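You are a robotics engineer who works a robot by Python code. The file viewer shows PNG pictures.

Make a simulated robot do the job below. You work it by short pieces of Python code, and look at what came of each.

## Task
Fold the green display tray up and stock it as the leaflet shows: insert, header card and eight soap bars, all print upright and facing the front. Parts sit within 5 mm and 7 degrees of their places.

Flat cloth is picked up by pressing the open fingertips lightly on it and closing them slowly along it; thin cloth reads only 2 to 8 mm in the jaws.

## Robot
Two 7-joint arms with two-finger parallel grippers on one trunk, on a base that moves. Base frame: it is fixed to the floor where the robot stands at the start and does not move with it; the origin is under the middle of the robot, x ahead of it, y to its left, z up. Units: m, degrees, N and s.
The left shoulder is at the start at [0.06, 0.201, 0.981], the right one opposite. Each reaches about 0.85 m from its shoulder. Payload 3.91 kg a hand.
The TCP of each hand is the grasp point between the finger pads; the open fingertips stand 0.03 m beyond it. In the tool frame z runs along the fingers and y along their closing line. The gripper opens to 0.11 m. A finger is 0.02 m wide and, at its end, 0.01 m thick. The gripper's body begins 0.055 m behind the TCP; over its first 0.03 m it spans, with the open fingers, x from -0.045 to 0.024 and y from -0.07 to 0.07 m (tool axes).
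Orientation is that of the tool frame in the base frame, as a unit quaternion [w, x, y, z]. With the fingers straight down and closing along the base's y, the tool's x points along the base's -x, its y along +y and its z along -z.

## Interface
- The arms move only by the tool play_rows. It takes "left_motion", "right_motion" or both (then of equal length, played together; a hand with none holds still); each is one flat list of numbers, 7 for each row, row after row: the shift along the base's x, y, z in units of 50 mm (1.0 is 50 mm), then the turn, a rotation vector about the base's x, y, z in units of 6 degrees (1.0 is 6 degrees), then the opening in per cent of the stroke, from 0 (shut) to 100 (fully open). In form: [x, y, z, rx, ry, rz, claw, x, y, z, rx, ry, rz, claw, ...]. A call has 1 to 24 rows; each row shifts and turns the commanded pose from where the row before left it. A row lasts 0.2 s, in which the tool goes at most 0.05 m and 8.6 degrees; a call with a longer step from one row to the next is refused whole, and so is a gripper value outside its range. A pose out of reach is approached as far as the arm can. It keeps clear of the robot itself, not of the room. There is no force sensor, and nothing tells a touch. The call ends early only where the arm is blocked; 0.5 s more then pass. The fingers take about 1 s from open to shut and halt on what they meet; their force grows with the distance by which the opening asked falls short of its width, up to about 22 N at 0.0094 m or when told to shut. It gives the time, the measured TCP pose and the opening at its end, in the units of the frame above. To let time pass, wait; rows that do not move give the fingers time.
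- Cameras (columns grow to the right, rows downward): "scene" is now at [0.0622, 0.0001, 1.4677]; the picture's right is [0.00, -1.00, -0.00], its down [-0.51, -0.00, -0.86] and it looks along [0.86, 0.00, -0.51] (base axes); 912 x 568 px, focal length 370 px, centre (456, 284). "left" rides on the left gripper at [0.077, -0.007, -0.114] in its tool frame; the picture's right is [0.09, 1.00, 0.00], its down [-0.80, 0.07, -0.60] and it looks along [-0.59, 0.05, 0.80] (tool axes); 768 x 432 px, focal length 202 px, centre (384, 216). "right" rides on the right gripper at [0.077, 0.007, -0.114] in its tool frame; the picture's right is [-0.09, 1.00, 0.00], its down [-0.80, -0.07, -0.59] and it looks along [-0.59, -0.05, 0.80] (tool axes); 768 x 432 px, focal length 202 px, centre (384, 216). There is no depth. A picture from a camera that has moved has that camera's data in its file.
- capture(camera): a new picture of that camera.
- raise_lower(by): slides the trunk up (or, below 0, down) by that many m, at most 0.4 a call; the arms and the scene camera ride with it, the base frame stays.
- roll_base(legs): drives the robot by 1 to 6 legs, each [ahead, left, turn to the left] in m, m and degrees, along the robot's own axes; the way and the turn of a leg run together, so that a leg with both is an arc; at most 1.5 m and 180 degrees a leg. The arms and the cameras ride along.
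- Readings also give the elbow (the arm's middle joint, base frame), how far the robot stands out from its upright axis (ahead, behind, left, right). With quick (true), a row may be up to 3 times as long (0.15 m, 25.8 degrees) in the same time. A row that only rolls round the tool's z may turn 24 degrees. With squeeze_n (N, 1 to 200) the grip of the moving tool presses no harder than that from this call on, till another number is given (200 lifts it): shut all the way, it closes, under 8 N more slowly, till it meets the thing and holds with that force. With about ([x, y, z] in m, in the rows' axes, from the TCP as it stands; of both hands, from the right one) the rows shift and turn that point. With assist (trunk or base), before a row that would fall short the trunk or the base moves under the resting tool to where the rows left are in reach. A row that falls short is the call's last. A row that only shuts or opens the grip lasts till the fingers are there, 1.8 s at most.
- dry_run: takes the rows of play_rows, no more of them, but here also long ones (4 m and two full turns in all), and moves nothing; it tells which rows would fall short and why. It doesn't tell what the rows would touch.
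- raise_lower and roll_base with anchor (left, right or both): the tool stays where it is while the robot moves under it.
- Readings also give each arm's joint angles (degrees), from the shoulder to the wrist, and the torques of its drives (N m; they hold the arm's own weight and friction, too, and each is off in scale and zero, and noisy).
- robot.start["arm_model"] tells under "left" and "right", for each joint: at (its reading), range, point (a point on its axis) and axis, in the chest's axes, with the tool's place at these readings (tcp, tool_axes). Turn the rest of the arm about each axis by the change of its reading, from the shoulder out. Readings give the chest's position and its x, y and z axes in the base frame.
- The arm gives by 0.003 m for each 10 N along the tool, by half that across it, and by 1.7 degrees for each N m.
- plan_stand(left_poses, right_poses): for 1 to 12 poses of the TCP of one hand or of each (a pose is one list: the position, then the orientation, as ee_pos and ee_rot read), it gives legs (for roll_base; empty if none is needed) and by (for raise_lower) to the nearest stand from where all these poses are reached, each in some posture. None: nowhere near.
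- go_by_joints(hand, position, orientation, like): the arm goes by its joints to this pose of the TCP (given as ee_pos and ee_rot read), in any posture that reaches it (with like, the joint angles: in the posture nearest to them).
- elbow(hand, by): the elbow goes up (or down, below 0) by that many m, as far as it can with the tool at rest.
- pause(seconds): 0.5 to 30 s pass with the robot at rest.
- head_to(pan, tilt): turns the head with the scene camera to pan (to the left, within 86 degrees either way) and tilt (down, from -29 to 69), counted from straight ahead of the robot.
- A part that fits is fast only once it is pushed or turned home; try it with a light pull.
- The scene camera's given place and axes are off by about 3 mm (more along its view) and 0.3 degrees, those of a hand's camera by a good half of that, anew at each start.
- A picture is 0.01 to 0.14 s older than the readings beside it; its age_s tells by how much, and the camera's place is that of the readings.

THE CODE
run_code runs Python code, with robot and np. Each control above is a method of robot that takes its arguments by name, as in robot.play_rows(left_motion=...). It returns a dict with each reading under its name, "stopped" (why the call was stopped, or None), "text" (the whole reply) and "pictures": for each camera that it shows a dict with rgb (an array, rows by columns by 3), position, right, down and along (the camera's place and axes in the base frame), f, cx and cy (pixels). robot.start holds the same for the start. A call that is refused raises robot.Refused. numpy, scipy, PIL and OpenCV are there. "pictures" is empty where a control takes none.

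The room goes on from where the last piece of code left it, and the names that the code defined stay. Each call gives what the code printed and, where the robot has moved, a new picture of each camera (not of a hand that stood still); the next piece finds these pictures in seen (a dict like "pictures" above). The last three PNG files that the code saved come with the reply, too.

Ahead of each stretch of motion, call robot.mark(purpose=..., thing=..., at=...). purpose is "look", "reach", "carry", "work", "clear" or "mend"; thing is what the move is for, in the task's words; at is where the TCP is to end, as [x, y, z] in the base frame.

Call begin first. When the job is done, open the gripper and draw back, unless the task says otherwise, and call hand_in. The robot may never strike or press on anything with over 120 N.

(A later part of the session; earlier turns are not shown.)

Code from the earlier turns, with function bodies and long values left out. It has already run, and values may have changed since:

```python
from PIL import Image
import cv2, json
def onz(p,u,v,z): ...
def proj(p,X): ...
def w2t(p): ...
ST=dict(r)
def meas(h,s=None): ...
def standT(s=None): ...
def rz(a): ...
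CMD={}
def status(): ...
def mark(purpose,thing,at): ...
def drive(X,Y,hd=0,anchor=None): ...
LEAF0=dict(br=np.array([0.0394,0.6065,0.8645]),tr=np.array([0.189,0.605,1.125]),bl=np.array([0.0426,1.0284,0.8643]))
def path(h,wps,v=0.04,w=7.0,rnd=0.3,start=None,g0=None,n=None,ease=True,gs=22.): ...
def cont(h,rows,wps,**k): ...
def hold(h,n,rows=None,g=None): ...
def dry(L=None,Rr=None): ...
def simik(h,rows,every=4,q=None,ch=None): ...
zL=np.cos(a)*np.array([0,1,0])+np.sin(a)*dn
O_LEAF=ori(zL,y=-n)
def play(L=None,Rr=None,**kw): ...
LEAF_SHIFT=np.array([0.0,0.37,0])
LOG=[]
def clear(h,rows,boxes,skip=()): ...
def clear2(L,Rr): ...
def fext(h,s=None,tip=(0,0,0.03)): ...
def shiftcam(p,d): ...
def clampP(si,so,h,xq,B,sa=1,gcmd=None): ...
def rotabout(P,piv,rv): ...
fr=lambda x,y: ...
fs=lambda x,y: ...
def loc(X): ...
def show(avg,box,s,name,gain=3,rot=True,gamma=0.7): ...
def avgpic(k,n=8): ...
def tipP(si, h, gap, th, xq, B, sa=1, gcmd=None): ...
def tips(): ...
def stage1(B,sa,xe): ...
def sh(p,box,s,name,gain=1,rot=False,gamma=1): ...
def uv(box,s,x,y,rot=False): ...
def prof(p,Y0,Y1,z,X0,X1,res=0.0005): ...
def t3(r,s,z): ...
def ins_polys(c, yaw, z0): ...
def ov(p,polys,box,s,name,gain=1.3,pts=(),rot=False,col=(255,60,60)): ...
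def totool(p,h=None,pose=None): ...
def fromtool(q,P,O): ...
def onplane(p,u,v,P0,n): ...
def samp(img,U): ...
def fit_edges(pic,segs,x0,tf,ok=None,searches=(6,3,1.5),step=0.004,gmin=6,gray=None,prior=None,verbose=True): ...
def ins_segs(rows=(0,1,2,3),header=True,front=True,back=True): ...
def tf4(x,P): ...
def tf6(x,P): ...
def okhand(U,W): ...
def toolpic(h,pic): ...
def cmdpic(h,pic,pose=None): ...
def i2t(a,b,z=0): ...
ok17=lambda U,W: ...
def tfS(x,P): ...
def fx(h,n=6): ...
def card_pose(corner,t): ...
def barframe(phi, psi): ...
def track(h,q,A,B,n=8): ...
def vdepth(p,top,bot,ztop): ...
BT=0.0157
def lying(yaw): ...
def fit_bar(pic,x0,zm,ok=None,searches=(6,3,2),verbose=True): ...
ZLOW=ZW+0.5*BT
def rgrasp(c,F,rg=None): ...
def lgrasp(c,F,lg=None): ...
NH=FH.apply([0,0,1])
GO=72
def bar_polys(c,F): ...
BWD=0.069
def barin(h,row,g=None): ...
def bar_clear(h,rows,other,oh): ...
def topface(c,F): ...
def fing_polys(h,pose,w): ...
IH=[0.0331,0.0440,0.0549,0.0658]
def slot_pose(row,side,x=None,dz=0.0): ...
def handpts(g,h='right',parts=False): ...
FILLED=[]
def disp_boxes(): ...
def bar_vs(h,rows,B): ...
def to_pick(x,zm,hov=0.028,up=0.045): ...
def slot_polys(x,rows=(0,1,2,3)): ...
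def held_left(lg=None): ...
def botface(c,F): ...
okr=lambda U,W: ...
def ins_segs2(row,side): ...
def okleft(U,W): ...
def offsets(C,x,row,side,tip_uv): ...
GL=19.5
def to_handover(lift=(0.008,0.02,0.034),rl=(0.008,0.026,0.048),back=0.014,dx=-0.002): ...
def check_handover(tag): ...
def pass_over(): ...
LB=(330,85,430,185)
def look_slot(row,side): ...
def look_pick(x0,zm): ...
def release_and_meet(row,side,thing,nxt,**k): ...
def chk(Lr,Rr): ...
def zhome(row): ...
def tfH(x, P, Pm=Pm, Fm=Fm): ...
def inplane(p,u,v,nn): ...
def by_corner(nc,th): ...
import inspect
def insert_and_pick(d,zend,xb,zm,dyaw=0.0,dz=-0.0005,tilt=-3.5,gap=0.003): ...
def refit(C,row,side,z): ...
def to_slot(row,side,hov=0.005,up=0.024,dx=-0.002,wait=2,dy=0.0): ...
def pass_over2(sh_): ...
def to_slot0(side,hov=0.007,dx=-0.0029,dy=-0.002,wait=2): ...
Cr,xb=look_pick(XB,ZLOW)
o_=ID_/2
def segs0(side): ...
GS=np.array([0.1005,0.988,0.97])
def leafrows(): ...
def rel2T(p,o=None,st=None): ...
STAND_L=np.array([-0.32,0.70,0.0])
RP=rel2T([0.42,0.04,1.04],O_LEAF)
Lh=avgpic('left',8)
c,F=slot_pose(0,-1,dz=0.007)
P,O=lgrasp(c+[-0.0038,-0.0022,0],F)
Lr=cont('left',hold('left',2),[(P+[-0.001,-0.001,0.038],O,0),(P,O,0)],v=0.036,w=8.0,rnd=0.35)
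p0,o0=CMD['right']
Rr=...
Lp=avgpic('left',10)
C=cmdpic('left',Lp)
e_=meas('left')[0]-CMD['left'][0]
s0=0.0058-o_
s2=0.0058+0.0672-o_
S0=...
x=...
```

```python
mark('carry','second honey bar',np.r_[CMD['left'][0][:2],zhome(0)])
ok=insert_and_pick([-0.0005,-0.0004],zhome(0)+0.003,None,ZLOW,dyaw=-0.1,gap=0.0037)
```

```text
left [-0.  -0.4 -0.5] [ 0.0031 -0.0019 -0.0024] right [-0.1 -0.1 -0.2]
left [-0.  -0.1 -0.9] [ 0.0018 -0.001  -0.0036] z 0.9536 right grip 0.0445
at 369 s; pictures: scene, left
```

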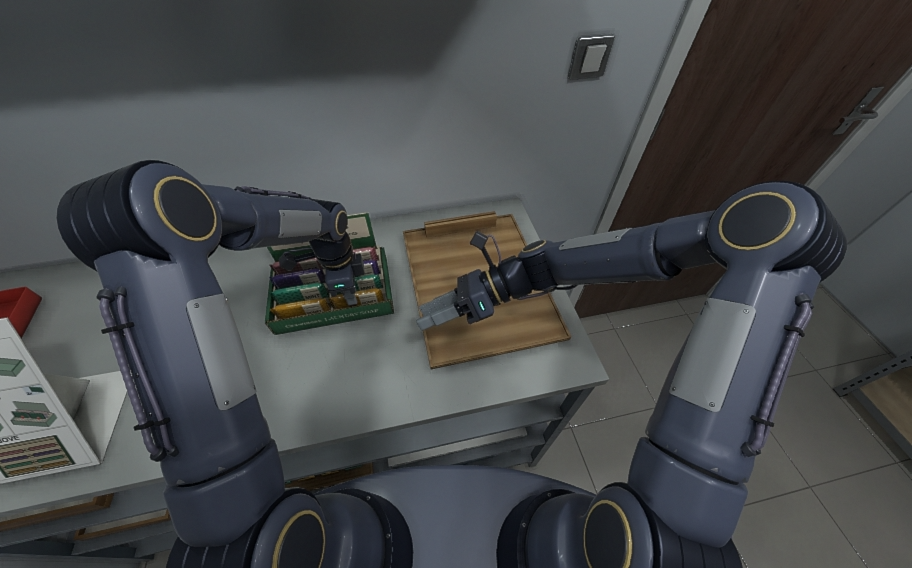

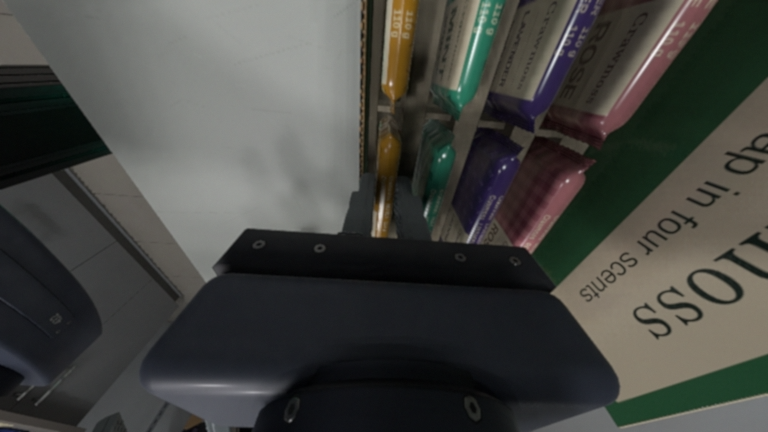

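```python
p0,o0=CMD['left']
LPK=rel2T([0.28,0.37,1.10])
print(LPK)
Lr=[(p0+[-0.001*i,0,z],o0,GL) for i,z in enumerate((0.008,0.02,0.034))]
Lr=cont('left',Lr,[(p0+[-0.016,0.004,0.056],o0,GL),(LPK,o0,GL)],v=0.04,w=8.0,rnd=0.45)
FILLED.append((0,-1))
dry(Lr); clear2(Lr,None); clear('left',Lr[2:],disp_boxes()); q=simik('left',Lr)
# during the drive: sweep of both hands against display and leaflet
st0=standT(); 
def sweep(h,p,o,g,st1,boxes):
    rows=[]
    for k in np.linspace(0,1,12):
        st=st0+(st1-st0)*k; Rr_=rz(st[2]-st0[2]); rows.append((Rr_.apply(p-[st0[0],st0[1],0])+[st[0],st[1],0],Rr_*o,g))
    clear(h,rows,boxes); print(h,rows[-1][0].round(3))
BX=dict(disp_boxes()); BX['leaf']=((0.035,0.97,0.86),(0.24,1.40,1.13))
sweep('left',LPK,o0,GL,STAND_L,BX); sweep('right',*CMD['right'],40,STAND_L,BX)
```

```text
[0.054  0.6907 1.1   ]
dry 12 rows: every row is in reach
hand-hand (0.1112, 0, array([-0.045, -0.06 , -0.076]), array([0.01 , 0.032, 0.03 ]))
{('bar1-1', 'fing'): (0.0119, 0), ('bar0-1', 'fing'): (0.0195, 0)}
0 [0.2733 0.5035 0.9616] [ -0.  44.  -4.  87. -23.  50. -65.] err 0.0 0.0 elb [0.056 0.602 1.368]
4 [0.2337 0.5288 1.0201] [ -1.  32.  -4.  96. -23.  54. -67.] err 0.0 0.0 elb [0.003 0.627 1.41 ]
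8 [0.1231 0.6284 1.0693] [  7.   7.  -7. 116. -23.  55. -78.] err 0.0 0.0 elb [-0.127  0.679  1.453]
11 [0.054  0.6907 1.1   ] [ 12.  -9. -12. 121. -23.  61. -91.] err 0.0 0.0 elb [-0.218  0.683  1.457]
{('leaf', 'fing'): (0.0216, 8), ('leaf', 'body'): (0.024, 8)}
left [-0.04  1.07  1.1 ]
{}
right [0.1  0.74 1.04]
at 369 s; pictures: scene
```

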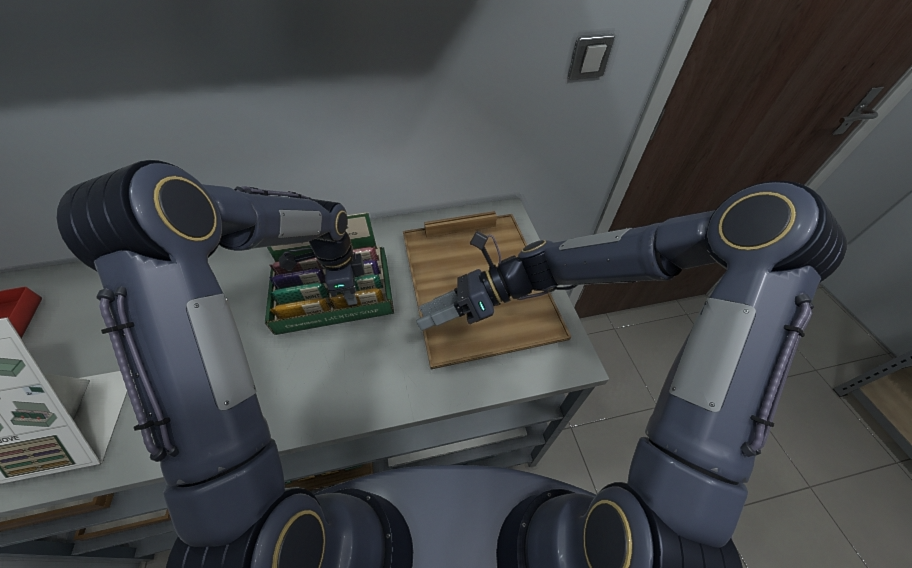

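```python
mark('clear','second honey bar',LPK)
play(hold('left',1,g=GL))
if ST['left_grip_width']<0.019: play(hold('left',1))
play(Lr)
S=avgpic('scene',12); Rp=avgpic('right',10); Lp=avgpic('left',10)
sh(S,(245,200,415,345),6.5,'a.png',gain=1.8)
sh(Rp,(420,0,768,180),3.2,'b.png',gain=1.6)
```

```text
at 373 s; pictures: scene, left, a.png, b.png
```

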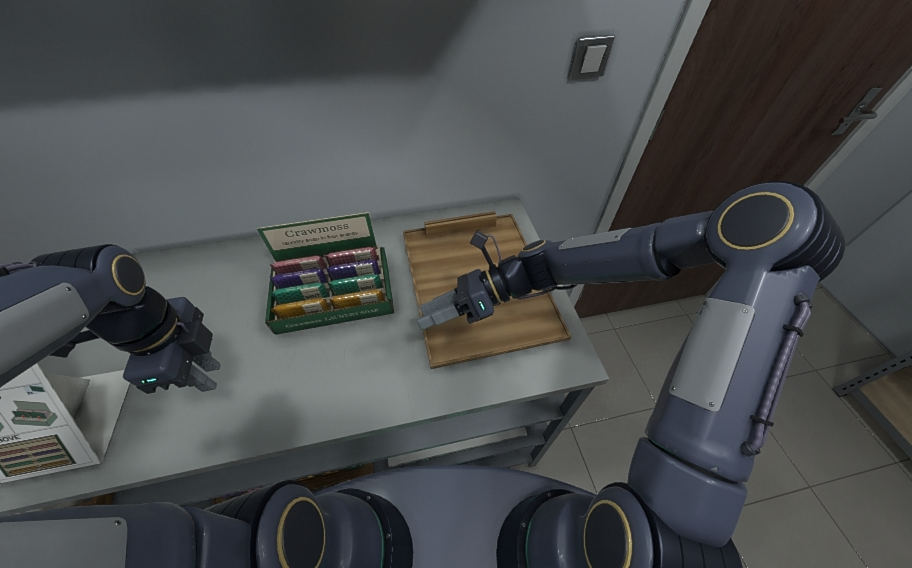

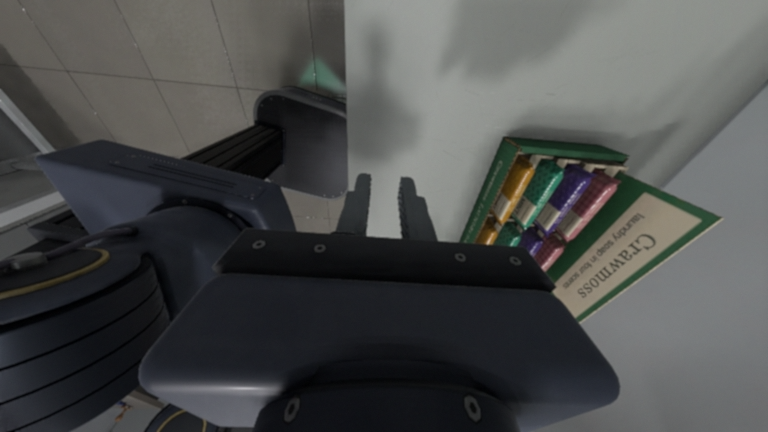

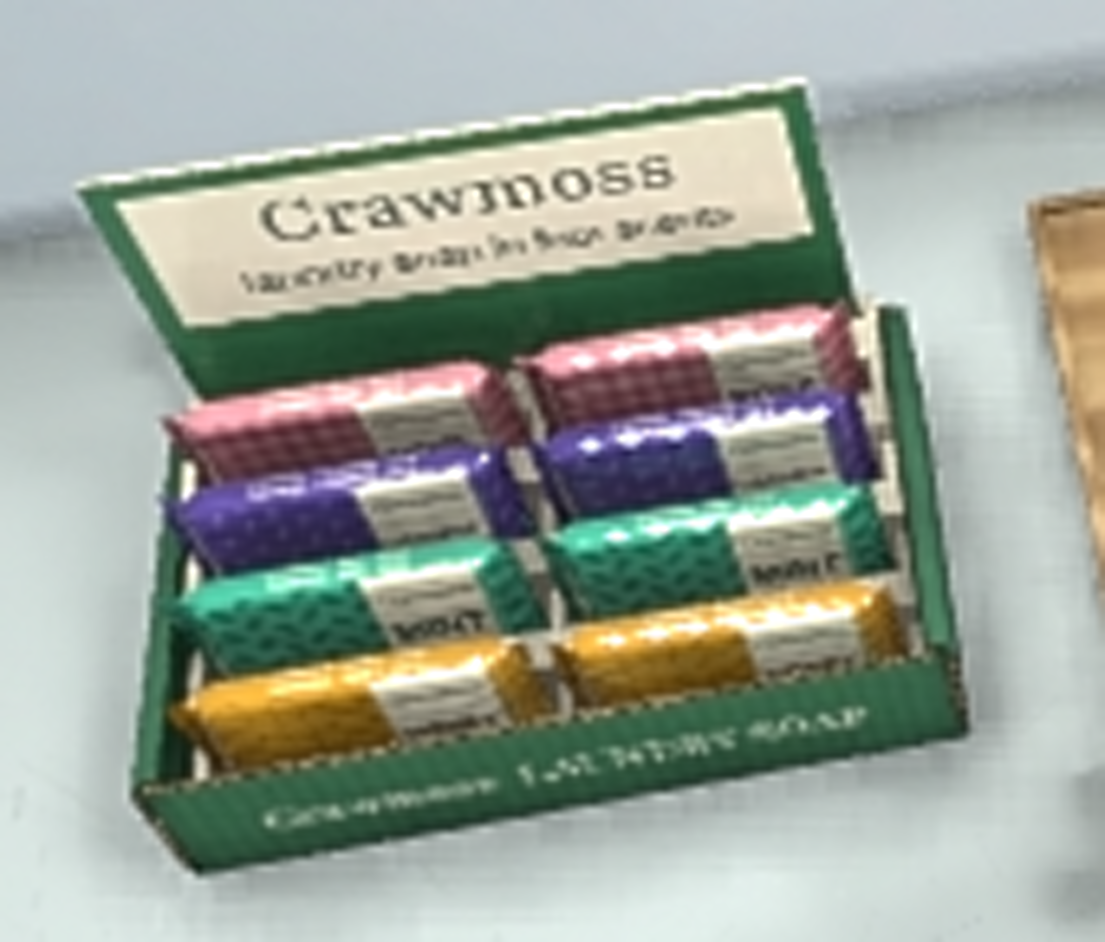

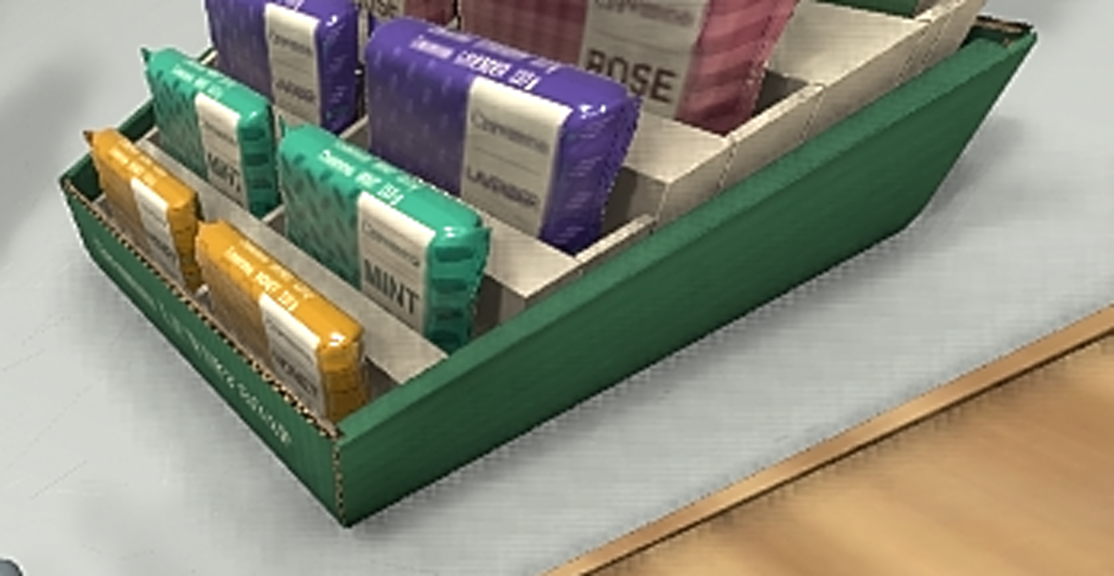

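```python
xI=np.array([0.3385,0.5545,0.865,0.15])
def seated(xI):
    P=[]
    for k,s_ in FILLED:
        c,F=slot_pose(k,s_,xI,dz=-0.0295)
        P.append(F.apply(np.array([(0.0063,0.0,BT/2),(0.0063,0.03,BT/2),(0.0435,0.03,BT/2),(0.0435,0.0,BT/2)]))+c)
        P.append(F.apply(np.array([(-0.05,BWD/2,0),(0.05,BWD/2,0)]))+c)
    return P
xs=xI+[-0.002,-0.001,0,0]
ov(S,seated(xs),(255,230,405,335),7.5,'a.png',gain=1.6)
ov(cmdpic('right',Rp),seated(xI),(430,0,690,150),4.3,'b.png',gain=1.6)
ov(cmdpic('left',Lp),seated(xI),(460,130,660,280),5.5,'c.png',gain=1.6)
```

```text
at 373 s; pictures: a.png, b.png, c.png
```

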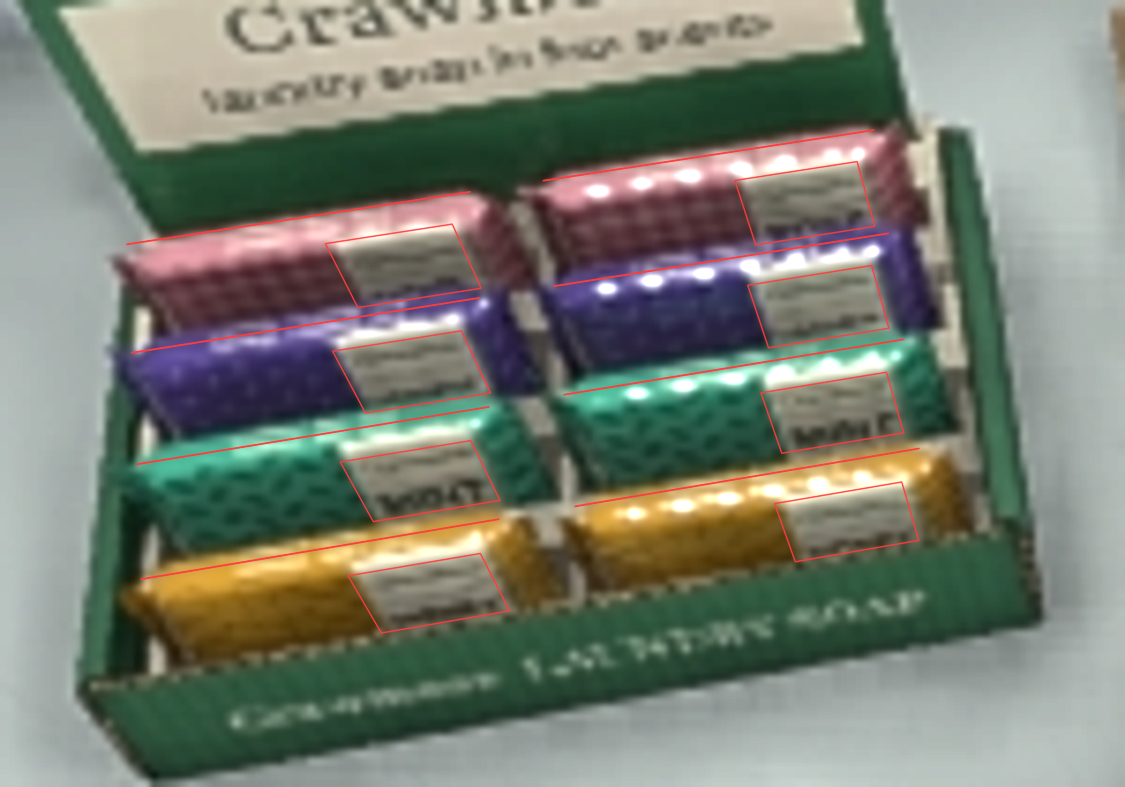

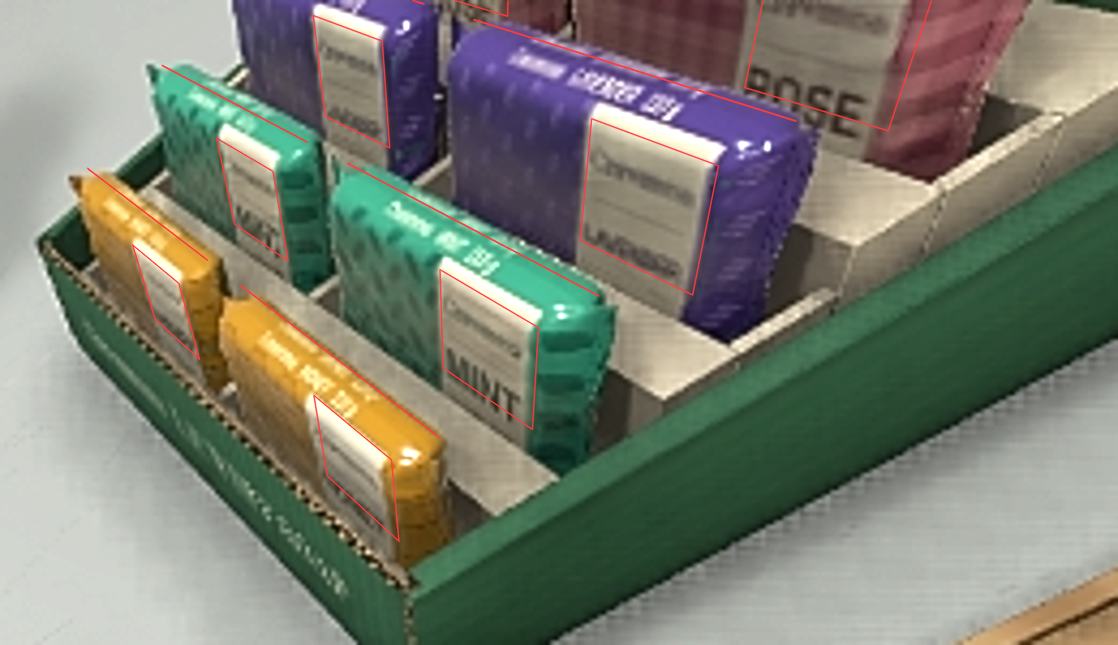

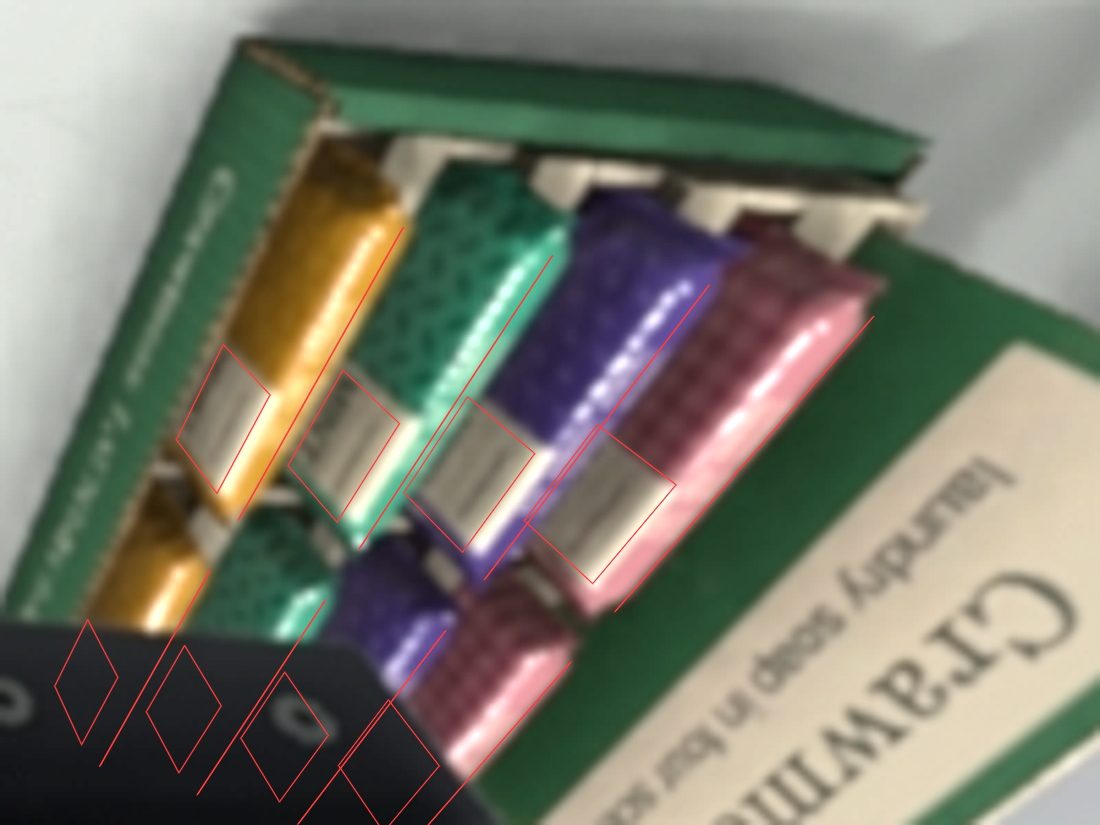

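```python
for i,s in enumerate(LOG[-62:],len(LOG)-62):
    p=w2t(s['right_ee_pos']); pl=w2t(s['left_ee_pos'])
    print(i,s['time_s'],'R',p.round(3),s['right_grip_width'],'L',pl.round(3),list(s['pictures'].keys()))
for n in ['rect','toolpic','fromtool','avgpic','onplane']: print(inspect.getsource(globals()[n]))
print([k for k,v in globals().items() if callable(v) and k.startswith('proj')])
```

```text
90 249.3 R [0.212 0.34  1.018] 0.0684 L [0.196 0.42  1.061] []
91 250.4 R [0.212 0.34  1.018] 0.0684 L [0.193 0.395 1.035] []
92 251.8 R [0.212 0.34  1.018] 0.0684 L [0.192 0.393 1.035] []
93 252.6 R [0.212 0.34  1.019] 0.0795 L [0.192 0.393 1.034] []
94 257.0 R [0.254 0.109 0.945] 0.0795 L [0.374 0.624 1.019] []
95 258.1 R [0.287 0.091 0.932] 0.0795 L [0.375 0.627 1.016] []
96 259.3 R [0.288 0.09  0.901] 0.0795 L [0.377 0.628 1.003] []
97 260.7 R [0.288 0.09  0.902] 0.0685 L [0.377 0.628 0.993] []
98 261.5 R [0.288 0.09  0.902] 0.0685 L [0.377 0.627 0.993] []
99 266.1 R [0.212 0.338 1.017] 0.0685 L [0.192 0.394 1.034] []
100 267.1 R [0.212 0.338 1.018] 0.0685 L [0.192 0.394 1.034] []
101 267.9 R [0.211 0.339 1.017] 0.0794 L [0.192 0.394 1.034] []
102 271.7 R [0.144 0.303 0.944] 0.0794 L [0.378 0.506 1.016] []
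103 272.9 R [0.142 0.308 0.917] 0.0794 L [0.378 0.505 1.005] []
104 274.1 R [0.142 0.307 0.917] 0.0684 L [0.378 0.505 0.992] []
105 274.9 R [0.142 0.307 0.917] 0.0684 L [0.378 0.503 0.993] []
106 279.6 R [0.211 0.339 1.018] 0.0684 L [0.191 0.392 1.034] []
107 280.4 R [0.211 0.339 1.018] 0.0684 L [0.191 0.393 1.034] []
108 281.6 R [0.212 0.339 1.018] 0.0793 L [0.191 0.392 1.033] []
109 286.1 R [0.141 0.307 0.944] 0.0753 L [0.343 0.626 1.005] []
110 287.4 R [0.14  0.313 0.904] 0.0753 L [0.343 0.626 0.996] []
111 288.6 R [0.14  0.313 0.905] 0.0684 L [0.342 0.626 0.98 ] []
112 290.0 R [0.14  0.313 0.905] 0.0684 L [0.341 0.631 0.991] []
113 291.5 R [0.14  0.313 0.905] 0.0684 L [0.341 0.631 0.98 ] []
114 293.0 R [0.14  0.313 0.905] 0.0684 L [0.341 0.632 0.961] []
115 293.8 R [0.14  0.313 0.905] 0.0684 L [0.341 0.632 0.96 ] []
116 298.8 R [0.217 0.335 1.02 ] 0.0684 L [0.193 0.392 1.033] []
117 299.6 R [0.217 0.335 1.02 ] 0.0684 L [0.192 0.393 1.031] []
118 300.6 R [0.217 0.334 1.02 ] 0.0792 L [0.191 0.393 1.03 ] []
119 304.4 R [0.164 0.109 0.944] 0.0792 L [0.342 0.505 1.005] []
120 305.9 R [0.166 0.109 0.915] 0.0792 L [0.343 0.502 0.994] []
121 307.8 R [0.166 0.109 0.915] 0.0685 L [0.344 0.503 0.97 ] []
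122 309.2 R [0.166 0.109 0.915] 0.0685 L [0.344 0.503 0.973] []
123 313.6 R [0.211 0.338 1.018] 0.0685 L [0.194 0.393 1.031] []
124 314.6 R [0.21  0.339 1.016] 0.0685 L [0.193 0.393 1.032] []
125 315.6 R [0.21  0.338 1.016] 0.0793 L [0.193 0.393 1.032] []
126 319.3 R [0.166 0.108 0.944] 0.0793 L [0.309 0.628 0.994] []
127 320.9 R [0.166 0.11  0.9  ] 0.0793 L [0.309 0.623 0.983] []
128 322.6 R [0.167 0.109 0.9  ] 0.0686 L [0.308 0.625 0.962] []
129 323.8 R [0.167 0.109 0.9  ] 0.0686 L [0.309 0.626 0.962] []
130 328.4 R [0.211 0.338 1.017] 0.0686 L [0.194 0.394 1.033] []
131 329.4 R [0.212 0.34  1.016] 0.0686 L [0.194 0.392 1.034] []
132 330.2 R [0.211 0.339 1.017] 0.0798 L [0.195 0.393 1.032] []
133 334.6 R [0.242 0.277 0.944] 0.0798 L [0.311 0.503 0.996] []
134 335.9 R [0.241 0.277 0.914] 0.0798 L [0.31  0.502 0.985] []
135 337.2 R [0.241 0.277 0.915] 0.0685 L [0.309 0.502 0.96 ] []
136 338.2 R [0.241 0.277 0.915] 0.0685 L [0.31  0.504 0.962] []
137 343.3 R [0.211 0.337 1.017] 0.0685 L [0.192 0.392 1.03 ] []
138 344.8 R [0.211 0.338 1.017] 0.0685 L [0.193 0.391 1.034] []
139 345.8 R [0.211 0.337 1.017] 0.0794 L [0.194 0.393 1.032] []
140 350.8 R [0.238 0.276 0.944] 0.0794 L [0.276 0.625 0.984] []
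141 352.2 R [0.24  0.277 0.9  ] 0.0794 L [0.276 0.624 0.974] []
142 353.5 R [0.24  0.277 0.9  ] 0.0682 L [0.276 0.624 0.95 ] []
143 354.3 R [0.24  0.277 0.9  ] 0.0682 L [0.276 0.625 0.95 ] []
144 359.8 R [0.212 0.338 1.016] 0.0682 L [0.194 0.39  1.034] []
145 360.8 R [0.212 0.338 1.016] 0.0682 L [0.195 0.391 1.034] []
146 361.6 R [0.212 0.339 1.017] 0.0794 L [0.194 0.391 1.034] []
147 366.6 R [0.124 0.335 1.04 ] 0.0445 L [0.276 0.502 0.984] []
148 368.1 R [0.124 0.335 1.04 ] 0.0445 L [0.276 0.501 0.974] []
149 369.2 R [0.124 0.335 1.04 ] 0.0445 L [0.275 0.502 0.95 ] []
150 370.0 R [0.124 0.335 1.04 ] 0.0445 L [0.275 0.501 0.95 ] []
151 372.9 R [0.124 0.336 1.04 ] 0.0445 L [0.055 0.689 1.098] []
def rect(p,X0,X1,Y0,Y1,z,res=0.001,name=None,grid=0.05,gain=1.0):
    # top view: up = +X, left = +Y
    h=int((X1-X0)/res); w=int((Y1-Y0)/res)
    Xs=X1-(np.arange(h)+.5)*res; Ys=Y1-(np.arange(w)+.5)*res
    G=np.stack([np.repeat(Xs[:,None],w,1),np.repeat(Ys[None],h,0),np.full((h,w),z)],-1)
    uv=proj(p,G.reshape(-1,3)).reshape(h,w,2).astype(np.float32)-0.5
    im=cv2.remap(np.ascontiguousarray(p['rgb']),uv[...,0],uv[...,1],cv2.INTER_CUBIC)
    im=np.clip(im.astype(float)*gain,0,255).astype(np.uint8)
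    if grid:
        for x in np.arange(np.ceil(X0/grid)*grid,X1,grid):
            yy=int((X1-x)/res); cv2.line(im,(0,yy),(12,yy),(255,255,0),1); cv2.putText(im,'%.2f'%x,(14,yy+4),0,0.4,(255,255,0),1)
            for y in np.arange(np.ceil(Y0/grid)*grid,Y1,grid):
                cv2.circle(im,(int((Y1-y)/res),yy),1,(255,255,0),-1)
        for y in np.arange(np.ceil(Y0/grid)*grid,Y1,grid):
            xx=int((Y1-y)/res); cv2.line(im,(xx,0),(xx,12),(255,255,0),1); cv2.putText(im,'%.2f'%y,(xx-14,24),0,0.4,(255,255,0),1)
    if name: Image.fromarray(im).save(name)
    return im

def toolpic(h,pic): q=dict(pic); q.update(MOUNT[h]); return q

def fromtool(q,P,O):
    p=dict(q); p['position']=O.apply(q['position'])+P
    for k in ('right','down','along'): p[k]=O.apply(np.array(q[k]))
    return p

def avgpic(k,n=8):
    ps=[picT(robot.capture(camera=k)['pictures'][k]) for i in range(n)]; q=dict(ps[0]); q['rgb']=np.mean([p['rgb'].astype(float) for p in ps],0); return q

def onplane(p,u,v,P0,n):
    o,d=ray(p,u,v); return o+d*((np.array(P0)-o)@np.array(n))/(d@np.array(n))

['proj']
at 373 s; pictures: none, as the robot has not moved
```

```python
def face(pic,c,F,res=0.0004,r0=-0.01,r1=0.06,u0=-0.015,u1=0.042,n=None,gain=1.6,marks=True):
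    n=BT/2 if n is None else n
    rs=r0+(np.arange(int((r1-r0)/res))+.5)*res; us=u1-(np.arange(int((u1-u0)/res))+.5)*res
    G=np.stack([np.repeat(rs[None],len(us),0),np.repeat(us[:,None],len(rs),1),np.full((len(us),len(rs)),n)],-1)
    U=proj(pic,F.apply(G.reshape(-1,3))+c).reshape(len(us),len(rs),2).astype(np.float32)-0.5
    im=cv2.remap(np.ascontiguousarray(pic['rgb'],dtype=np.float32),U[...,0],U[...,1],cv2.INTER_CUBIC)
    if not marks: return im
    im=np.clip(im*gain,0,255).astype(np.uint8).copy()
    for u in (0,0.01,0.02,0.03):
        y=int((u1-u)/res); cv2.line(im,(0,y),(14,y),(255,0,0),1); cv2.line(im,(len(rs)-14,y),(len(rs),y),(255,0,0),1)
    for r in (0.0063,0.0435):
        x_=int((r-r0)/res); cv2.line(im,(x_,0),(x_,10),(255,0,0),1); cv2.line(im,(x_,len(us)-10),(x_,len(us)),(255,0,0),1)
    return im
CR=cmdpic('right',Rp); CL=cmdpic('left',Lp)
T_=face(Cr,np.array([xb[0],xb[1],ZLOW]),lying(xb[2]))
rowsI=[]
for pic,xx in ((CR,xI),(S,xs),(CL,xI)):
    for side in (1,-1):
        rowsI.append(np.hstack([T_]+[face(pic,*slot_pose(k,side,xx,dz=-0.0295)) for k in range(4)]))
im=np.vstack(rowsI); Image.fromarray(cv2.resize(im,None,fx=1.3,fy=1.3,interpolation=cv2.INTER_CUBIC)).save('a.png'); print(CR['position'],CL['position'],S['position'])
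```

```text
[0.1735 0.2566 1.1387] [0.0467 0.7676 1.214 ] [-0.2475  0.3758  1.5955]
at 373 s; pictures: a.png
```

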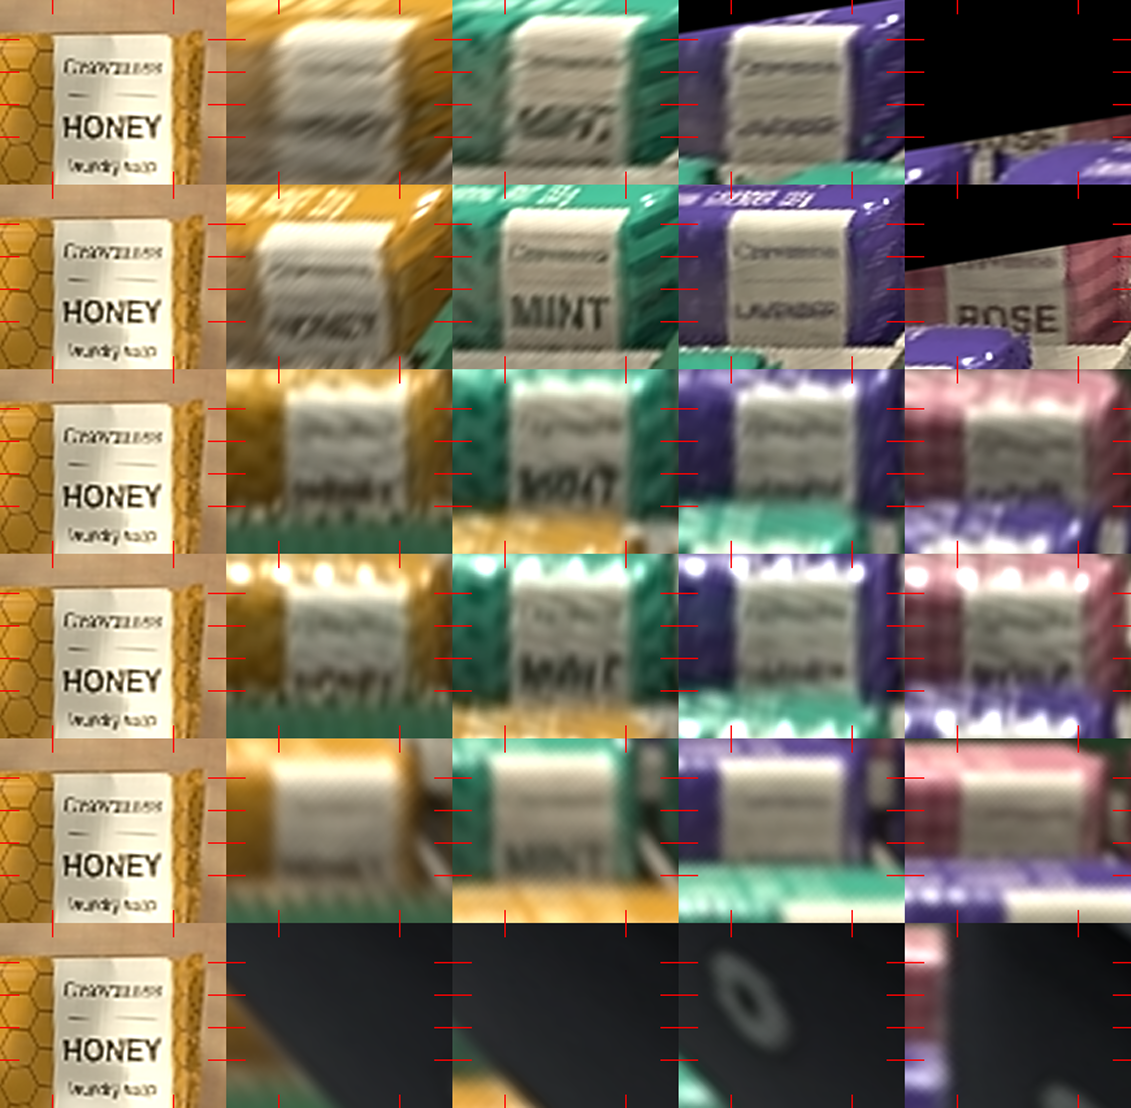

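```python
mark('reach','leaflet',GS)
res=drive(*STAND_L); print(res.get('stopped')); status()
S=avgpic('scene',10); Rp=avgpic('right',8)
Lf={k:v+LEAF_SHIFT for k,v in LEAF0.items()}
tl=Lf['tr']+Lf['bl']-Lf['br']
ov(S,[np.array([Lf['br'],Lf['tr'],tl,Lf['bl']])],(60,180,420,480),3,'a.png',gain=1.3)
```

```text
None
left pos [-0.0377  1.068   1.097 ] err mm [0. 0. 0.] deg [0. 0. 0.] w 0.0216 q [12.9, -7.9, -11.3, 121.1, -22.5, 60.3, -91.8] tau [-0.29, -4.1, 1.94, -5.13, -0.05, 0.01, -0.02] elb [-0.302  1.005  1.458]
right pos [0.1005 0.7362 1.0401] err mm [0. 0. 0.] deg [0. 0. 0.] w 0.0445 q [10.7, 49.8, 22.4, 102.8, 42.6, 49.5, 83.8] tau [-4.97, -12.9, 4.44, -2.8, 0.58, 0.63, -0.01] elb [-0.005  0.377  1.327]
stand [-0.3184  0.6971 -0.3   ] chest z 1.139 t 375.3
at 375 s; pictures: scene, right, left, a.png
```

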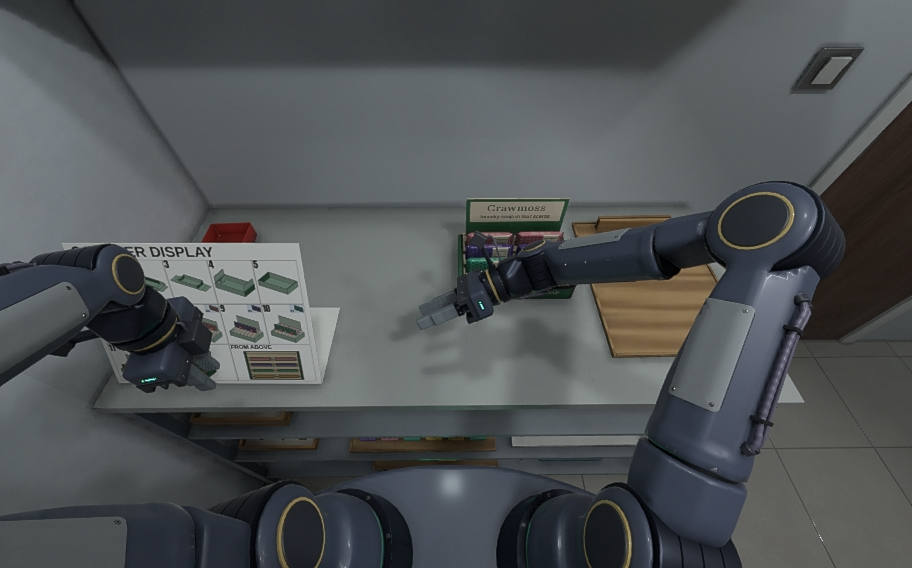

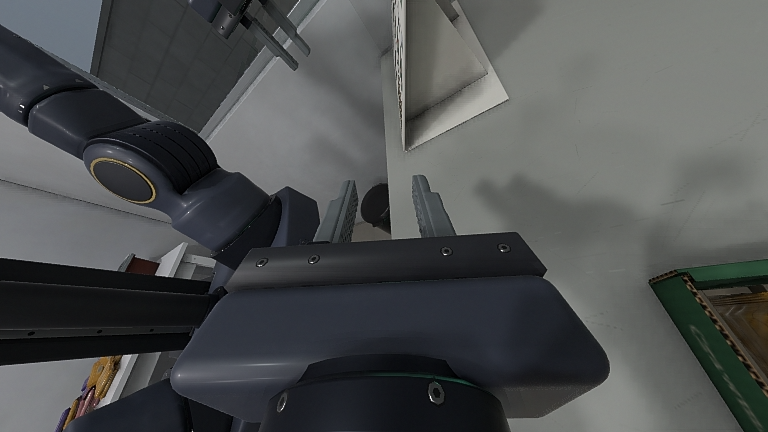

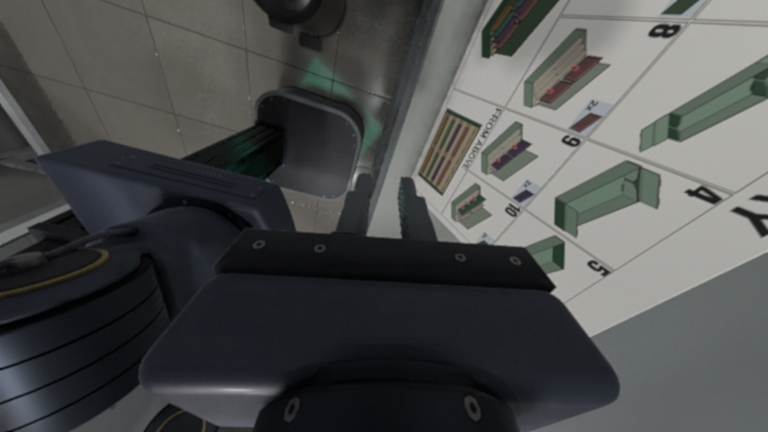

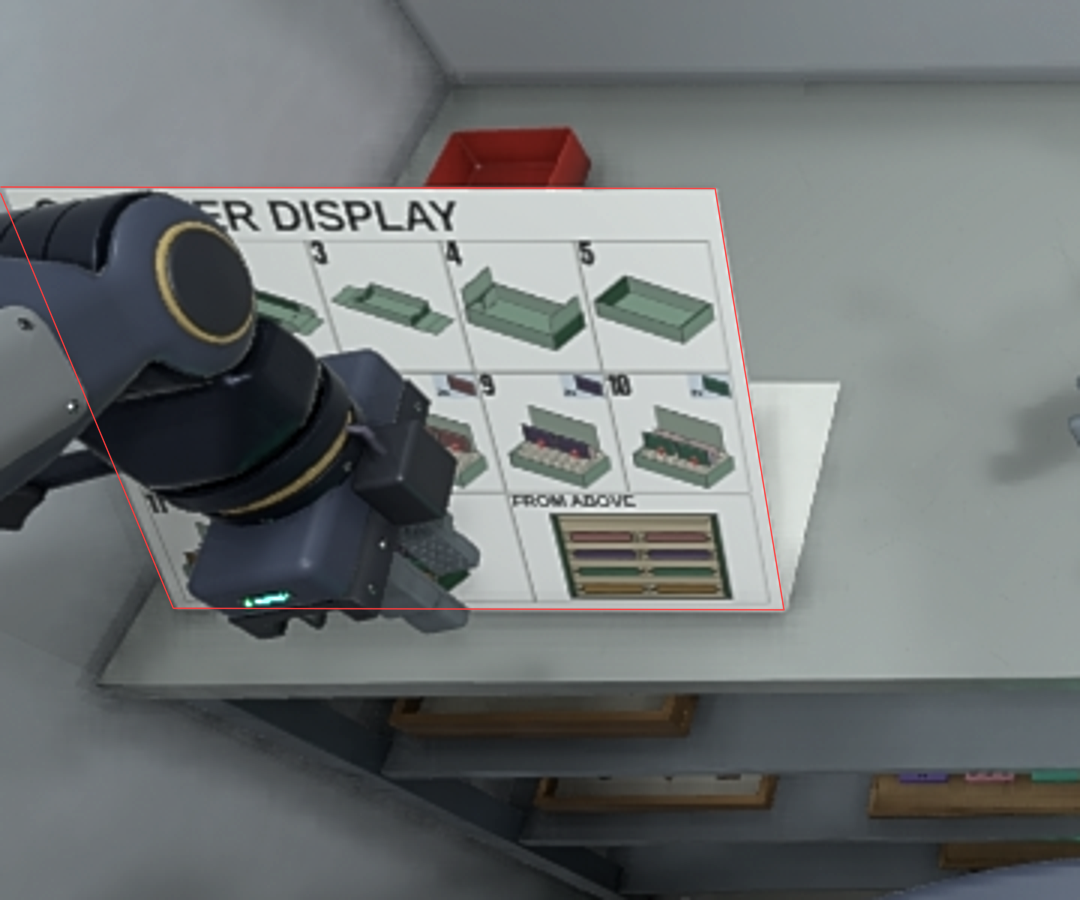

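```python
CR=cmdpic('right',Rp)
ov(CR,[np.array([Lf['br'],Lf['tr']]),np.array([Lf['br'],Lf['bl']])],(330,0,530,200),5,'b.png',gain=1.3)
GS=np.array([0.1012,0.988,0.97]); GE=GS-LEAF_SHIFT+[-0.001,0,0]
Rr=path('right',[(GS-zL*0.085,O_LEAF,40),(GS-zL*0.055,O_LEAF,40)],v=0.04,rnd=0.45)
Rall=cont('right',Rr,[(GS,O_LEAF,40)],v=0.02)
Rall=cont('right',Rall,[(GE,O_LEAF,0),(GE-zL*0.07,O_LEAF,40)],v=0.03)
dry(None,Rall); clear('right',Rall,disp_boxes()); clear2(None,Rall)
print(min(float((r[1].apply(handpts(r[2]))+r[0])[:,2].min()) for r in Rall))
```

```text
dry 27 rows: every row is in reach
{}
hand-hand (0.1284, 10, array([-0.01 ,  0.021,  0.03 ]), array([ 0.01 , -0.032,  0.03 ]))
0.9324947625044997
at 375 s; pictures: scene, b.png
```

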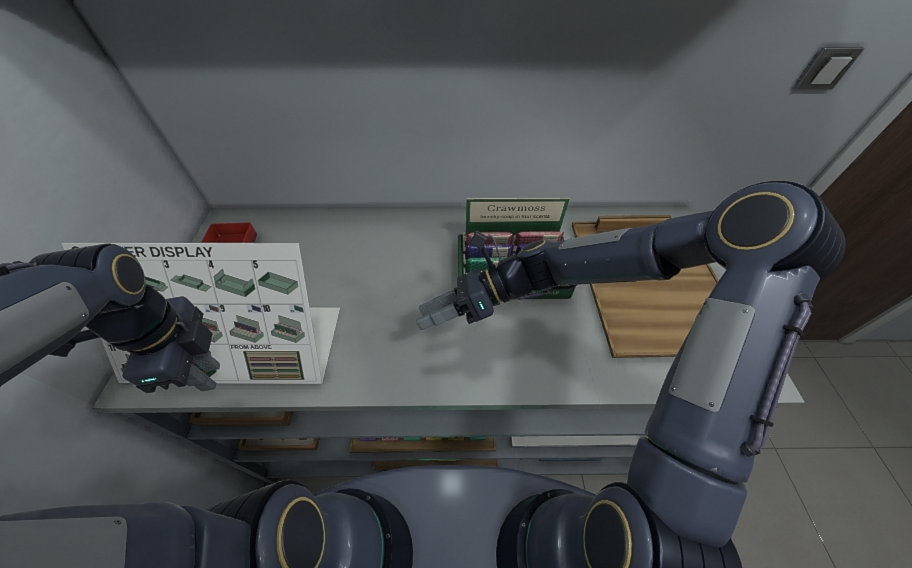

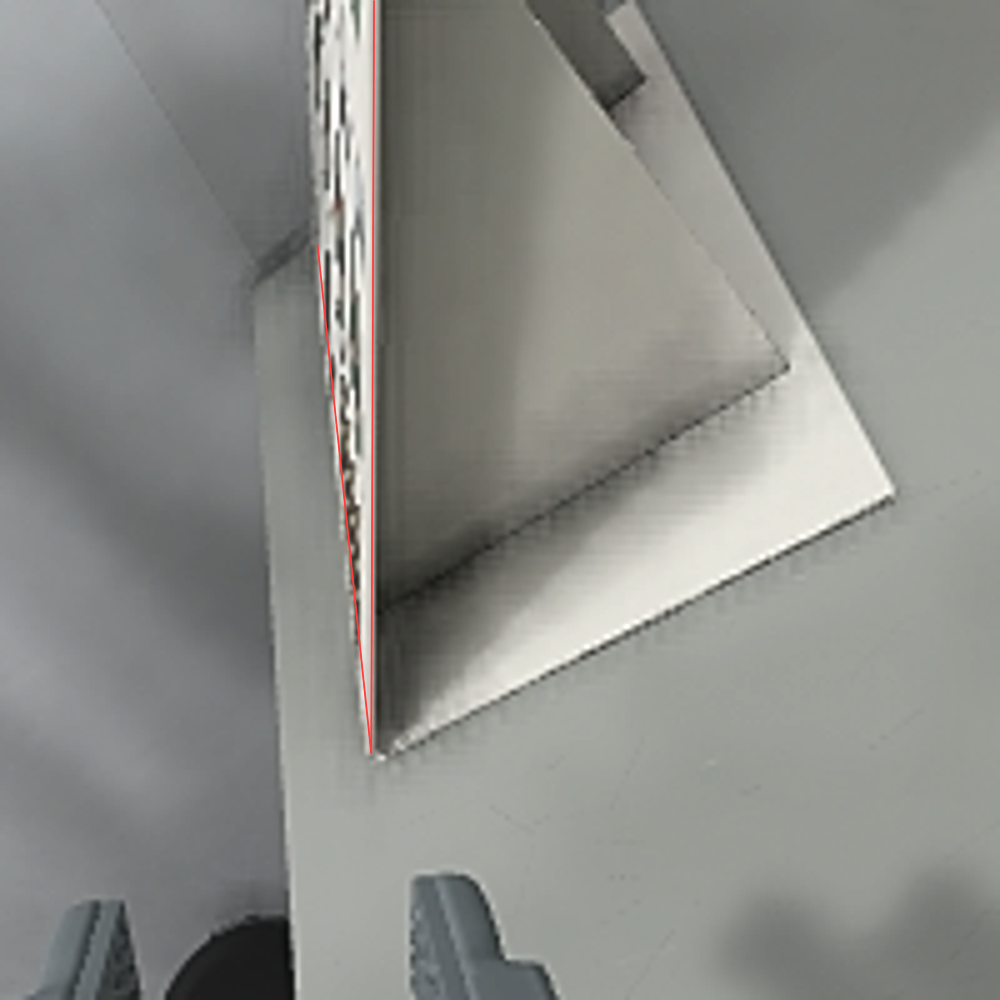

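```python
mark('reach','leaflet',GS)
Rr=path('right',[(GS-zL*0.085,O_LEAF,40),(GS-zL*0.05,O_LEAF,40)],v=0.04,rnd=0.45,ease=True)
Rr=Rr[:-1]; d0=float((GS-Rr[-1][0])@zL); Rr+= [(GS-zL*d,O_LEAF,40) for d in (0.04,0.02,0.006,0.0)]
print([np.round(r[0],3).tolist() for r in Rr])
play(None,Rr); play(None,hold('right',1,g=0)); print(ST['right_grip_width'],fext('right'),(meas('right')[0]-CMD['right'][0]).round(4))
```

```text
[[0.102, 0.754, 1.036], [0.106, 0.788, 1.028], [0.11, 0.823, 1.021], [0.113, 0.858, 1.013], [0.117, 0.892, 1.005], [0.116, 0.926, 0.995], [0.11, 0.952, 0.985], [0.105, 0.97, 0.977], [0.102, 0.983, 0.972], [0.101, 0.988, 0.97]]
0.0027 [-0.8 -0.4  1.1] [-0.0015  0.0005  0.0004]
at 379 s; pictures: scene, right
```

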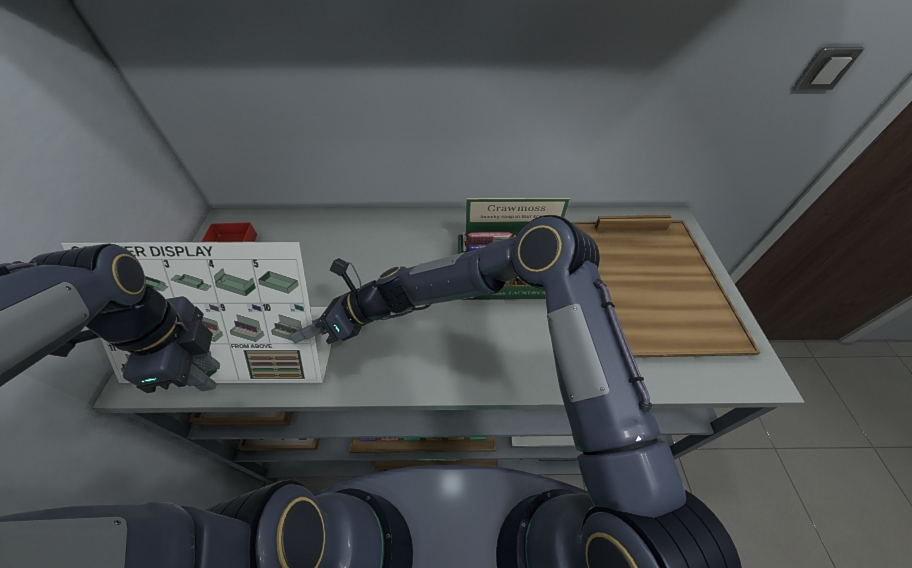

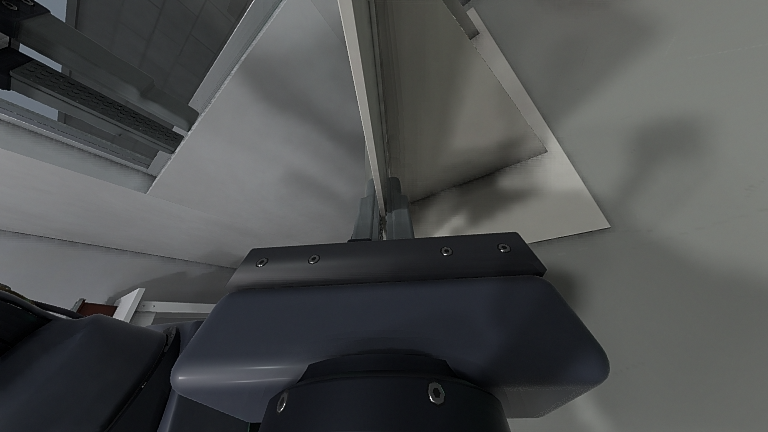

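```python
Sp=avgpic('scene',6)
print('foot rear',onz(Sp,340,308,0.8635).round(4),'display front',onz(Sp,520,299,0.8615).round(4))
GE=GS-LEAF_SHIFT+[-0.002,0,0]
mark('carry','leaflet',GE)
Rr=path('right',[(GE,O_LEAF,0)],v=0.025); play(None,Rr)
print(ST['right_grip_width'],fext('right'),(meas('right')[0]-CMD['right'][0]).round(4))
S=avgpic('scene',8); tl0=LEAF0['tr']+LEAF0['bl']-LEAF0['br']
ov(S,[np.array([LEAF0['br'],LEAF0['tr'],tl0,LEAF0['bl']])],(240,180,620,420),3,'a.png',gain=1.3)
```

```text
foot rear [0.228  0.9736 0.8635] display front [0.254  0.541  0.8615]
0.0027 [-0.3 -0.6 -1.8] [ 0.0005 -0.0005  0.    ]
at 383 s; pictures: scene, right, a.png
```

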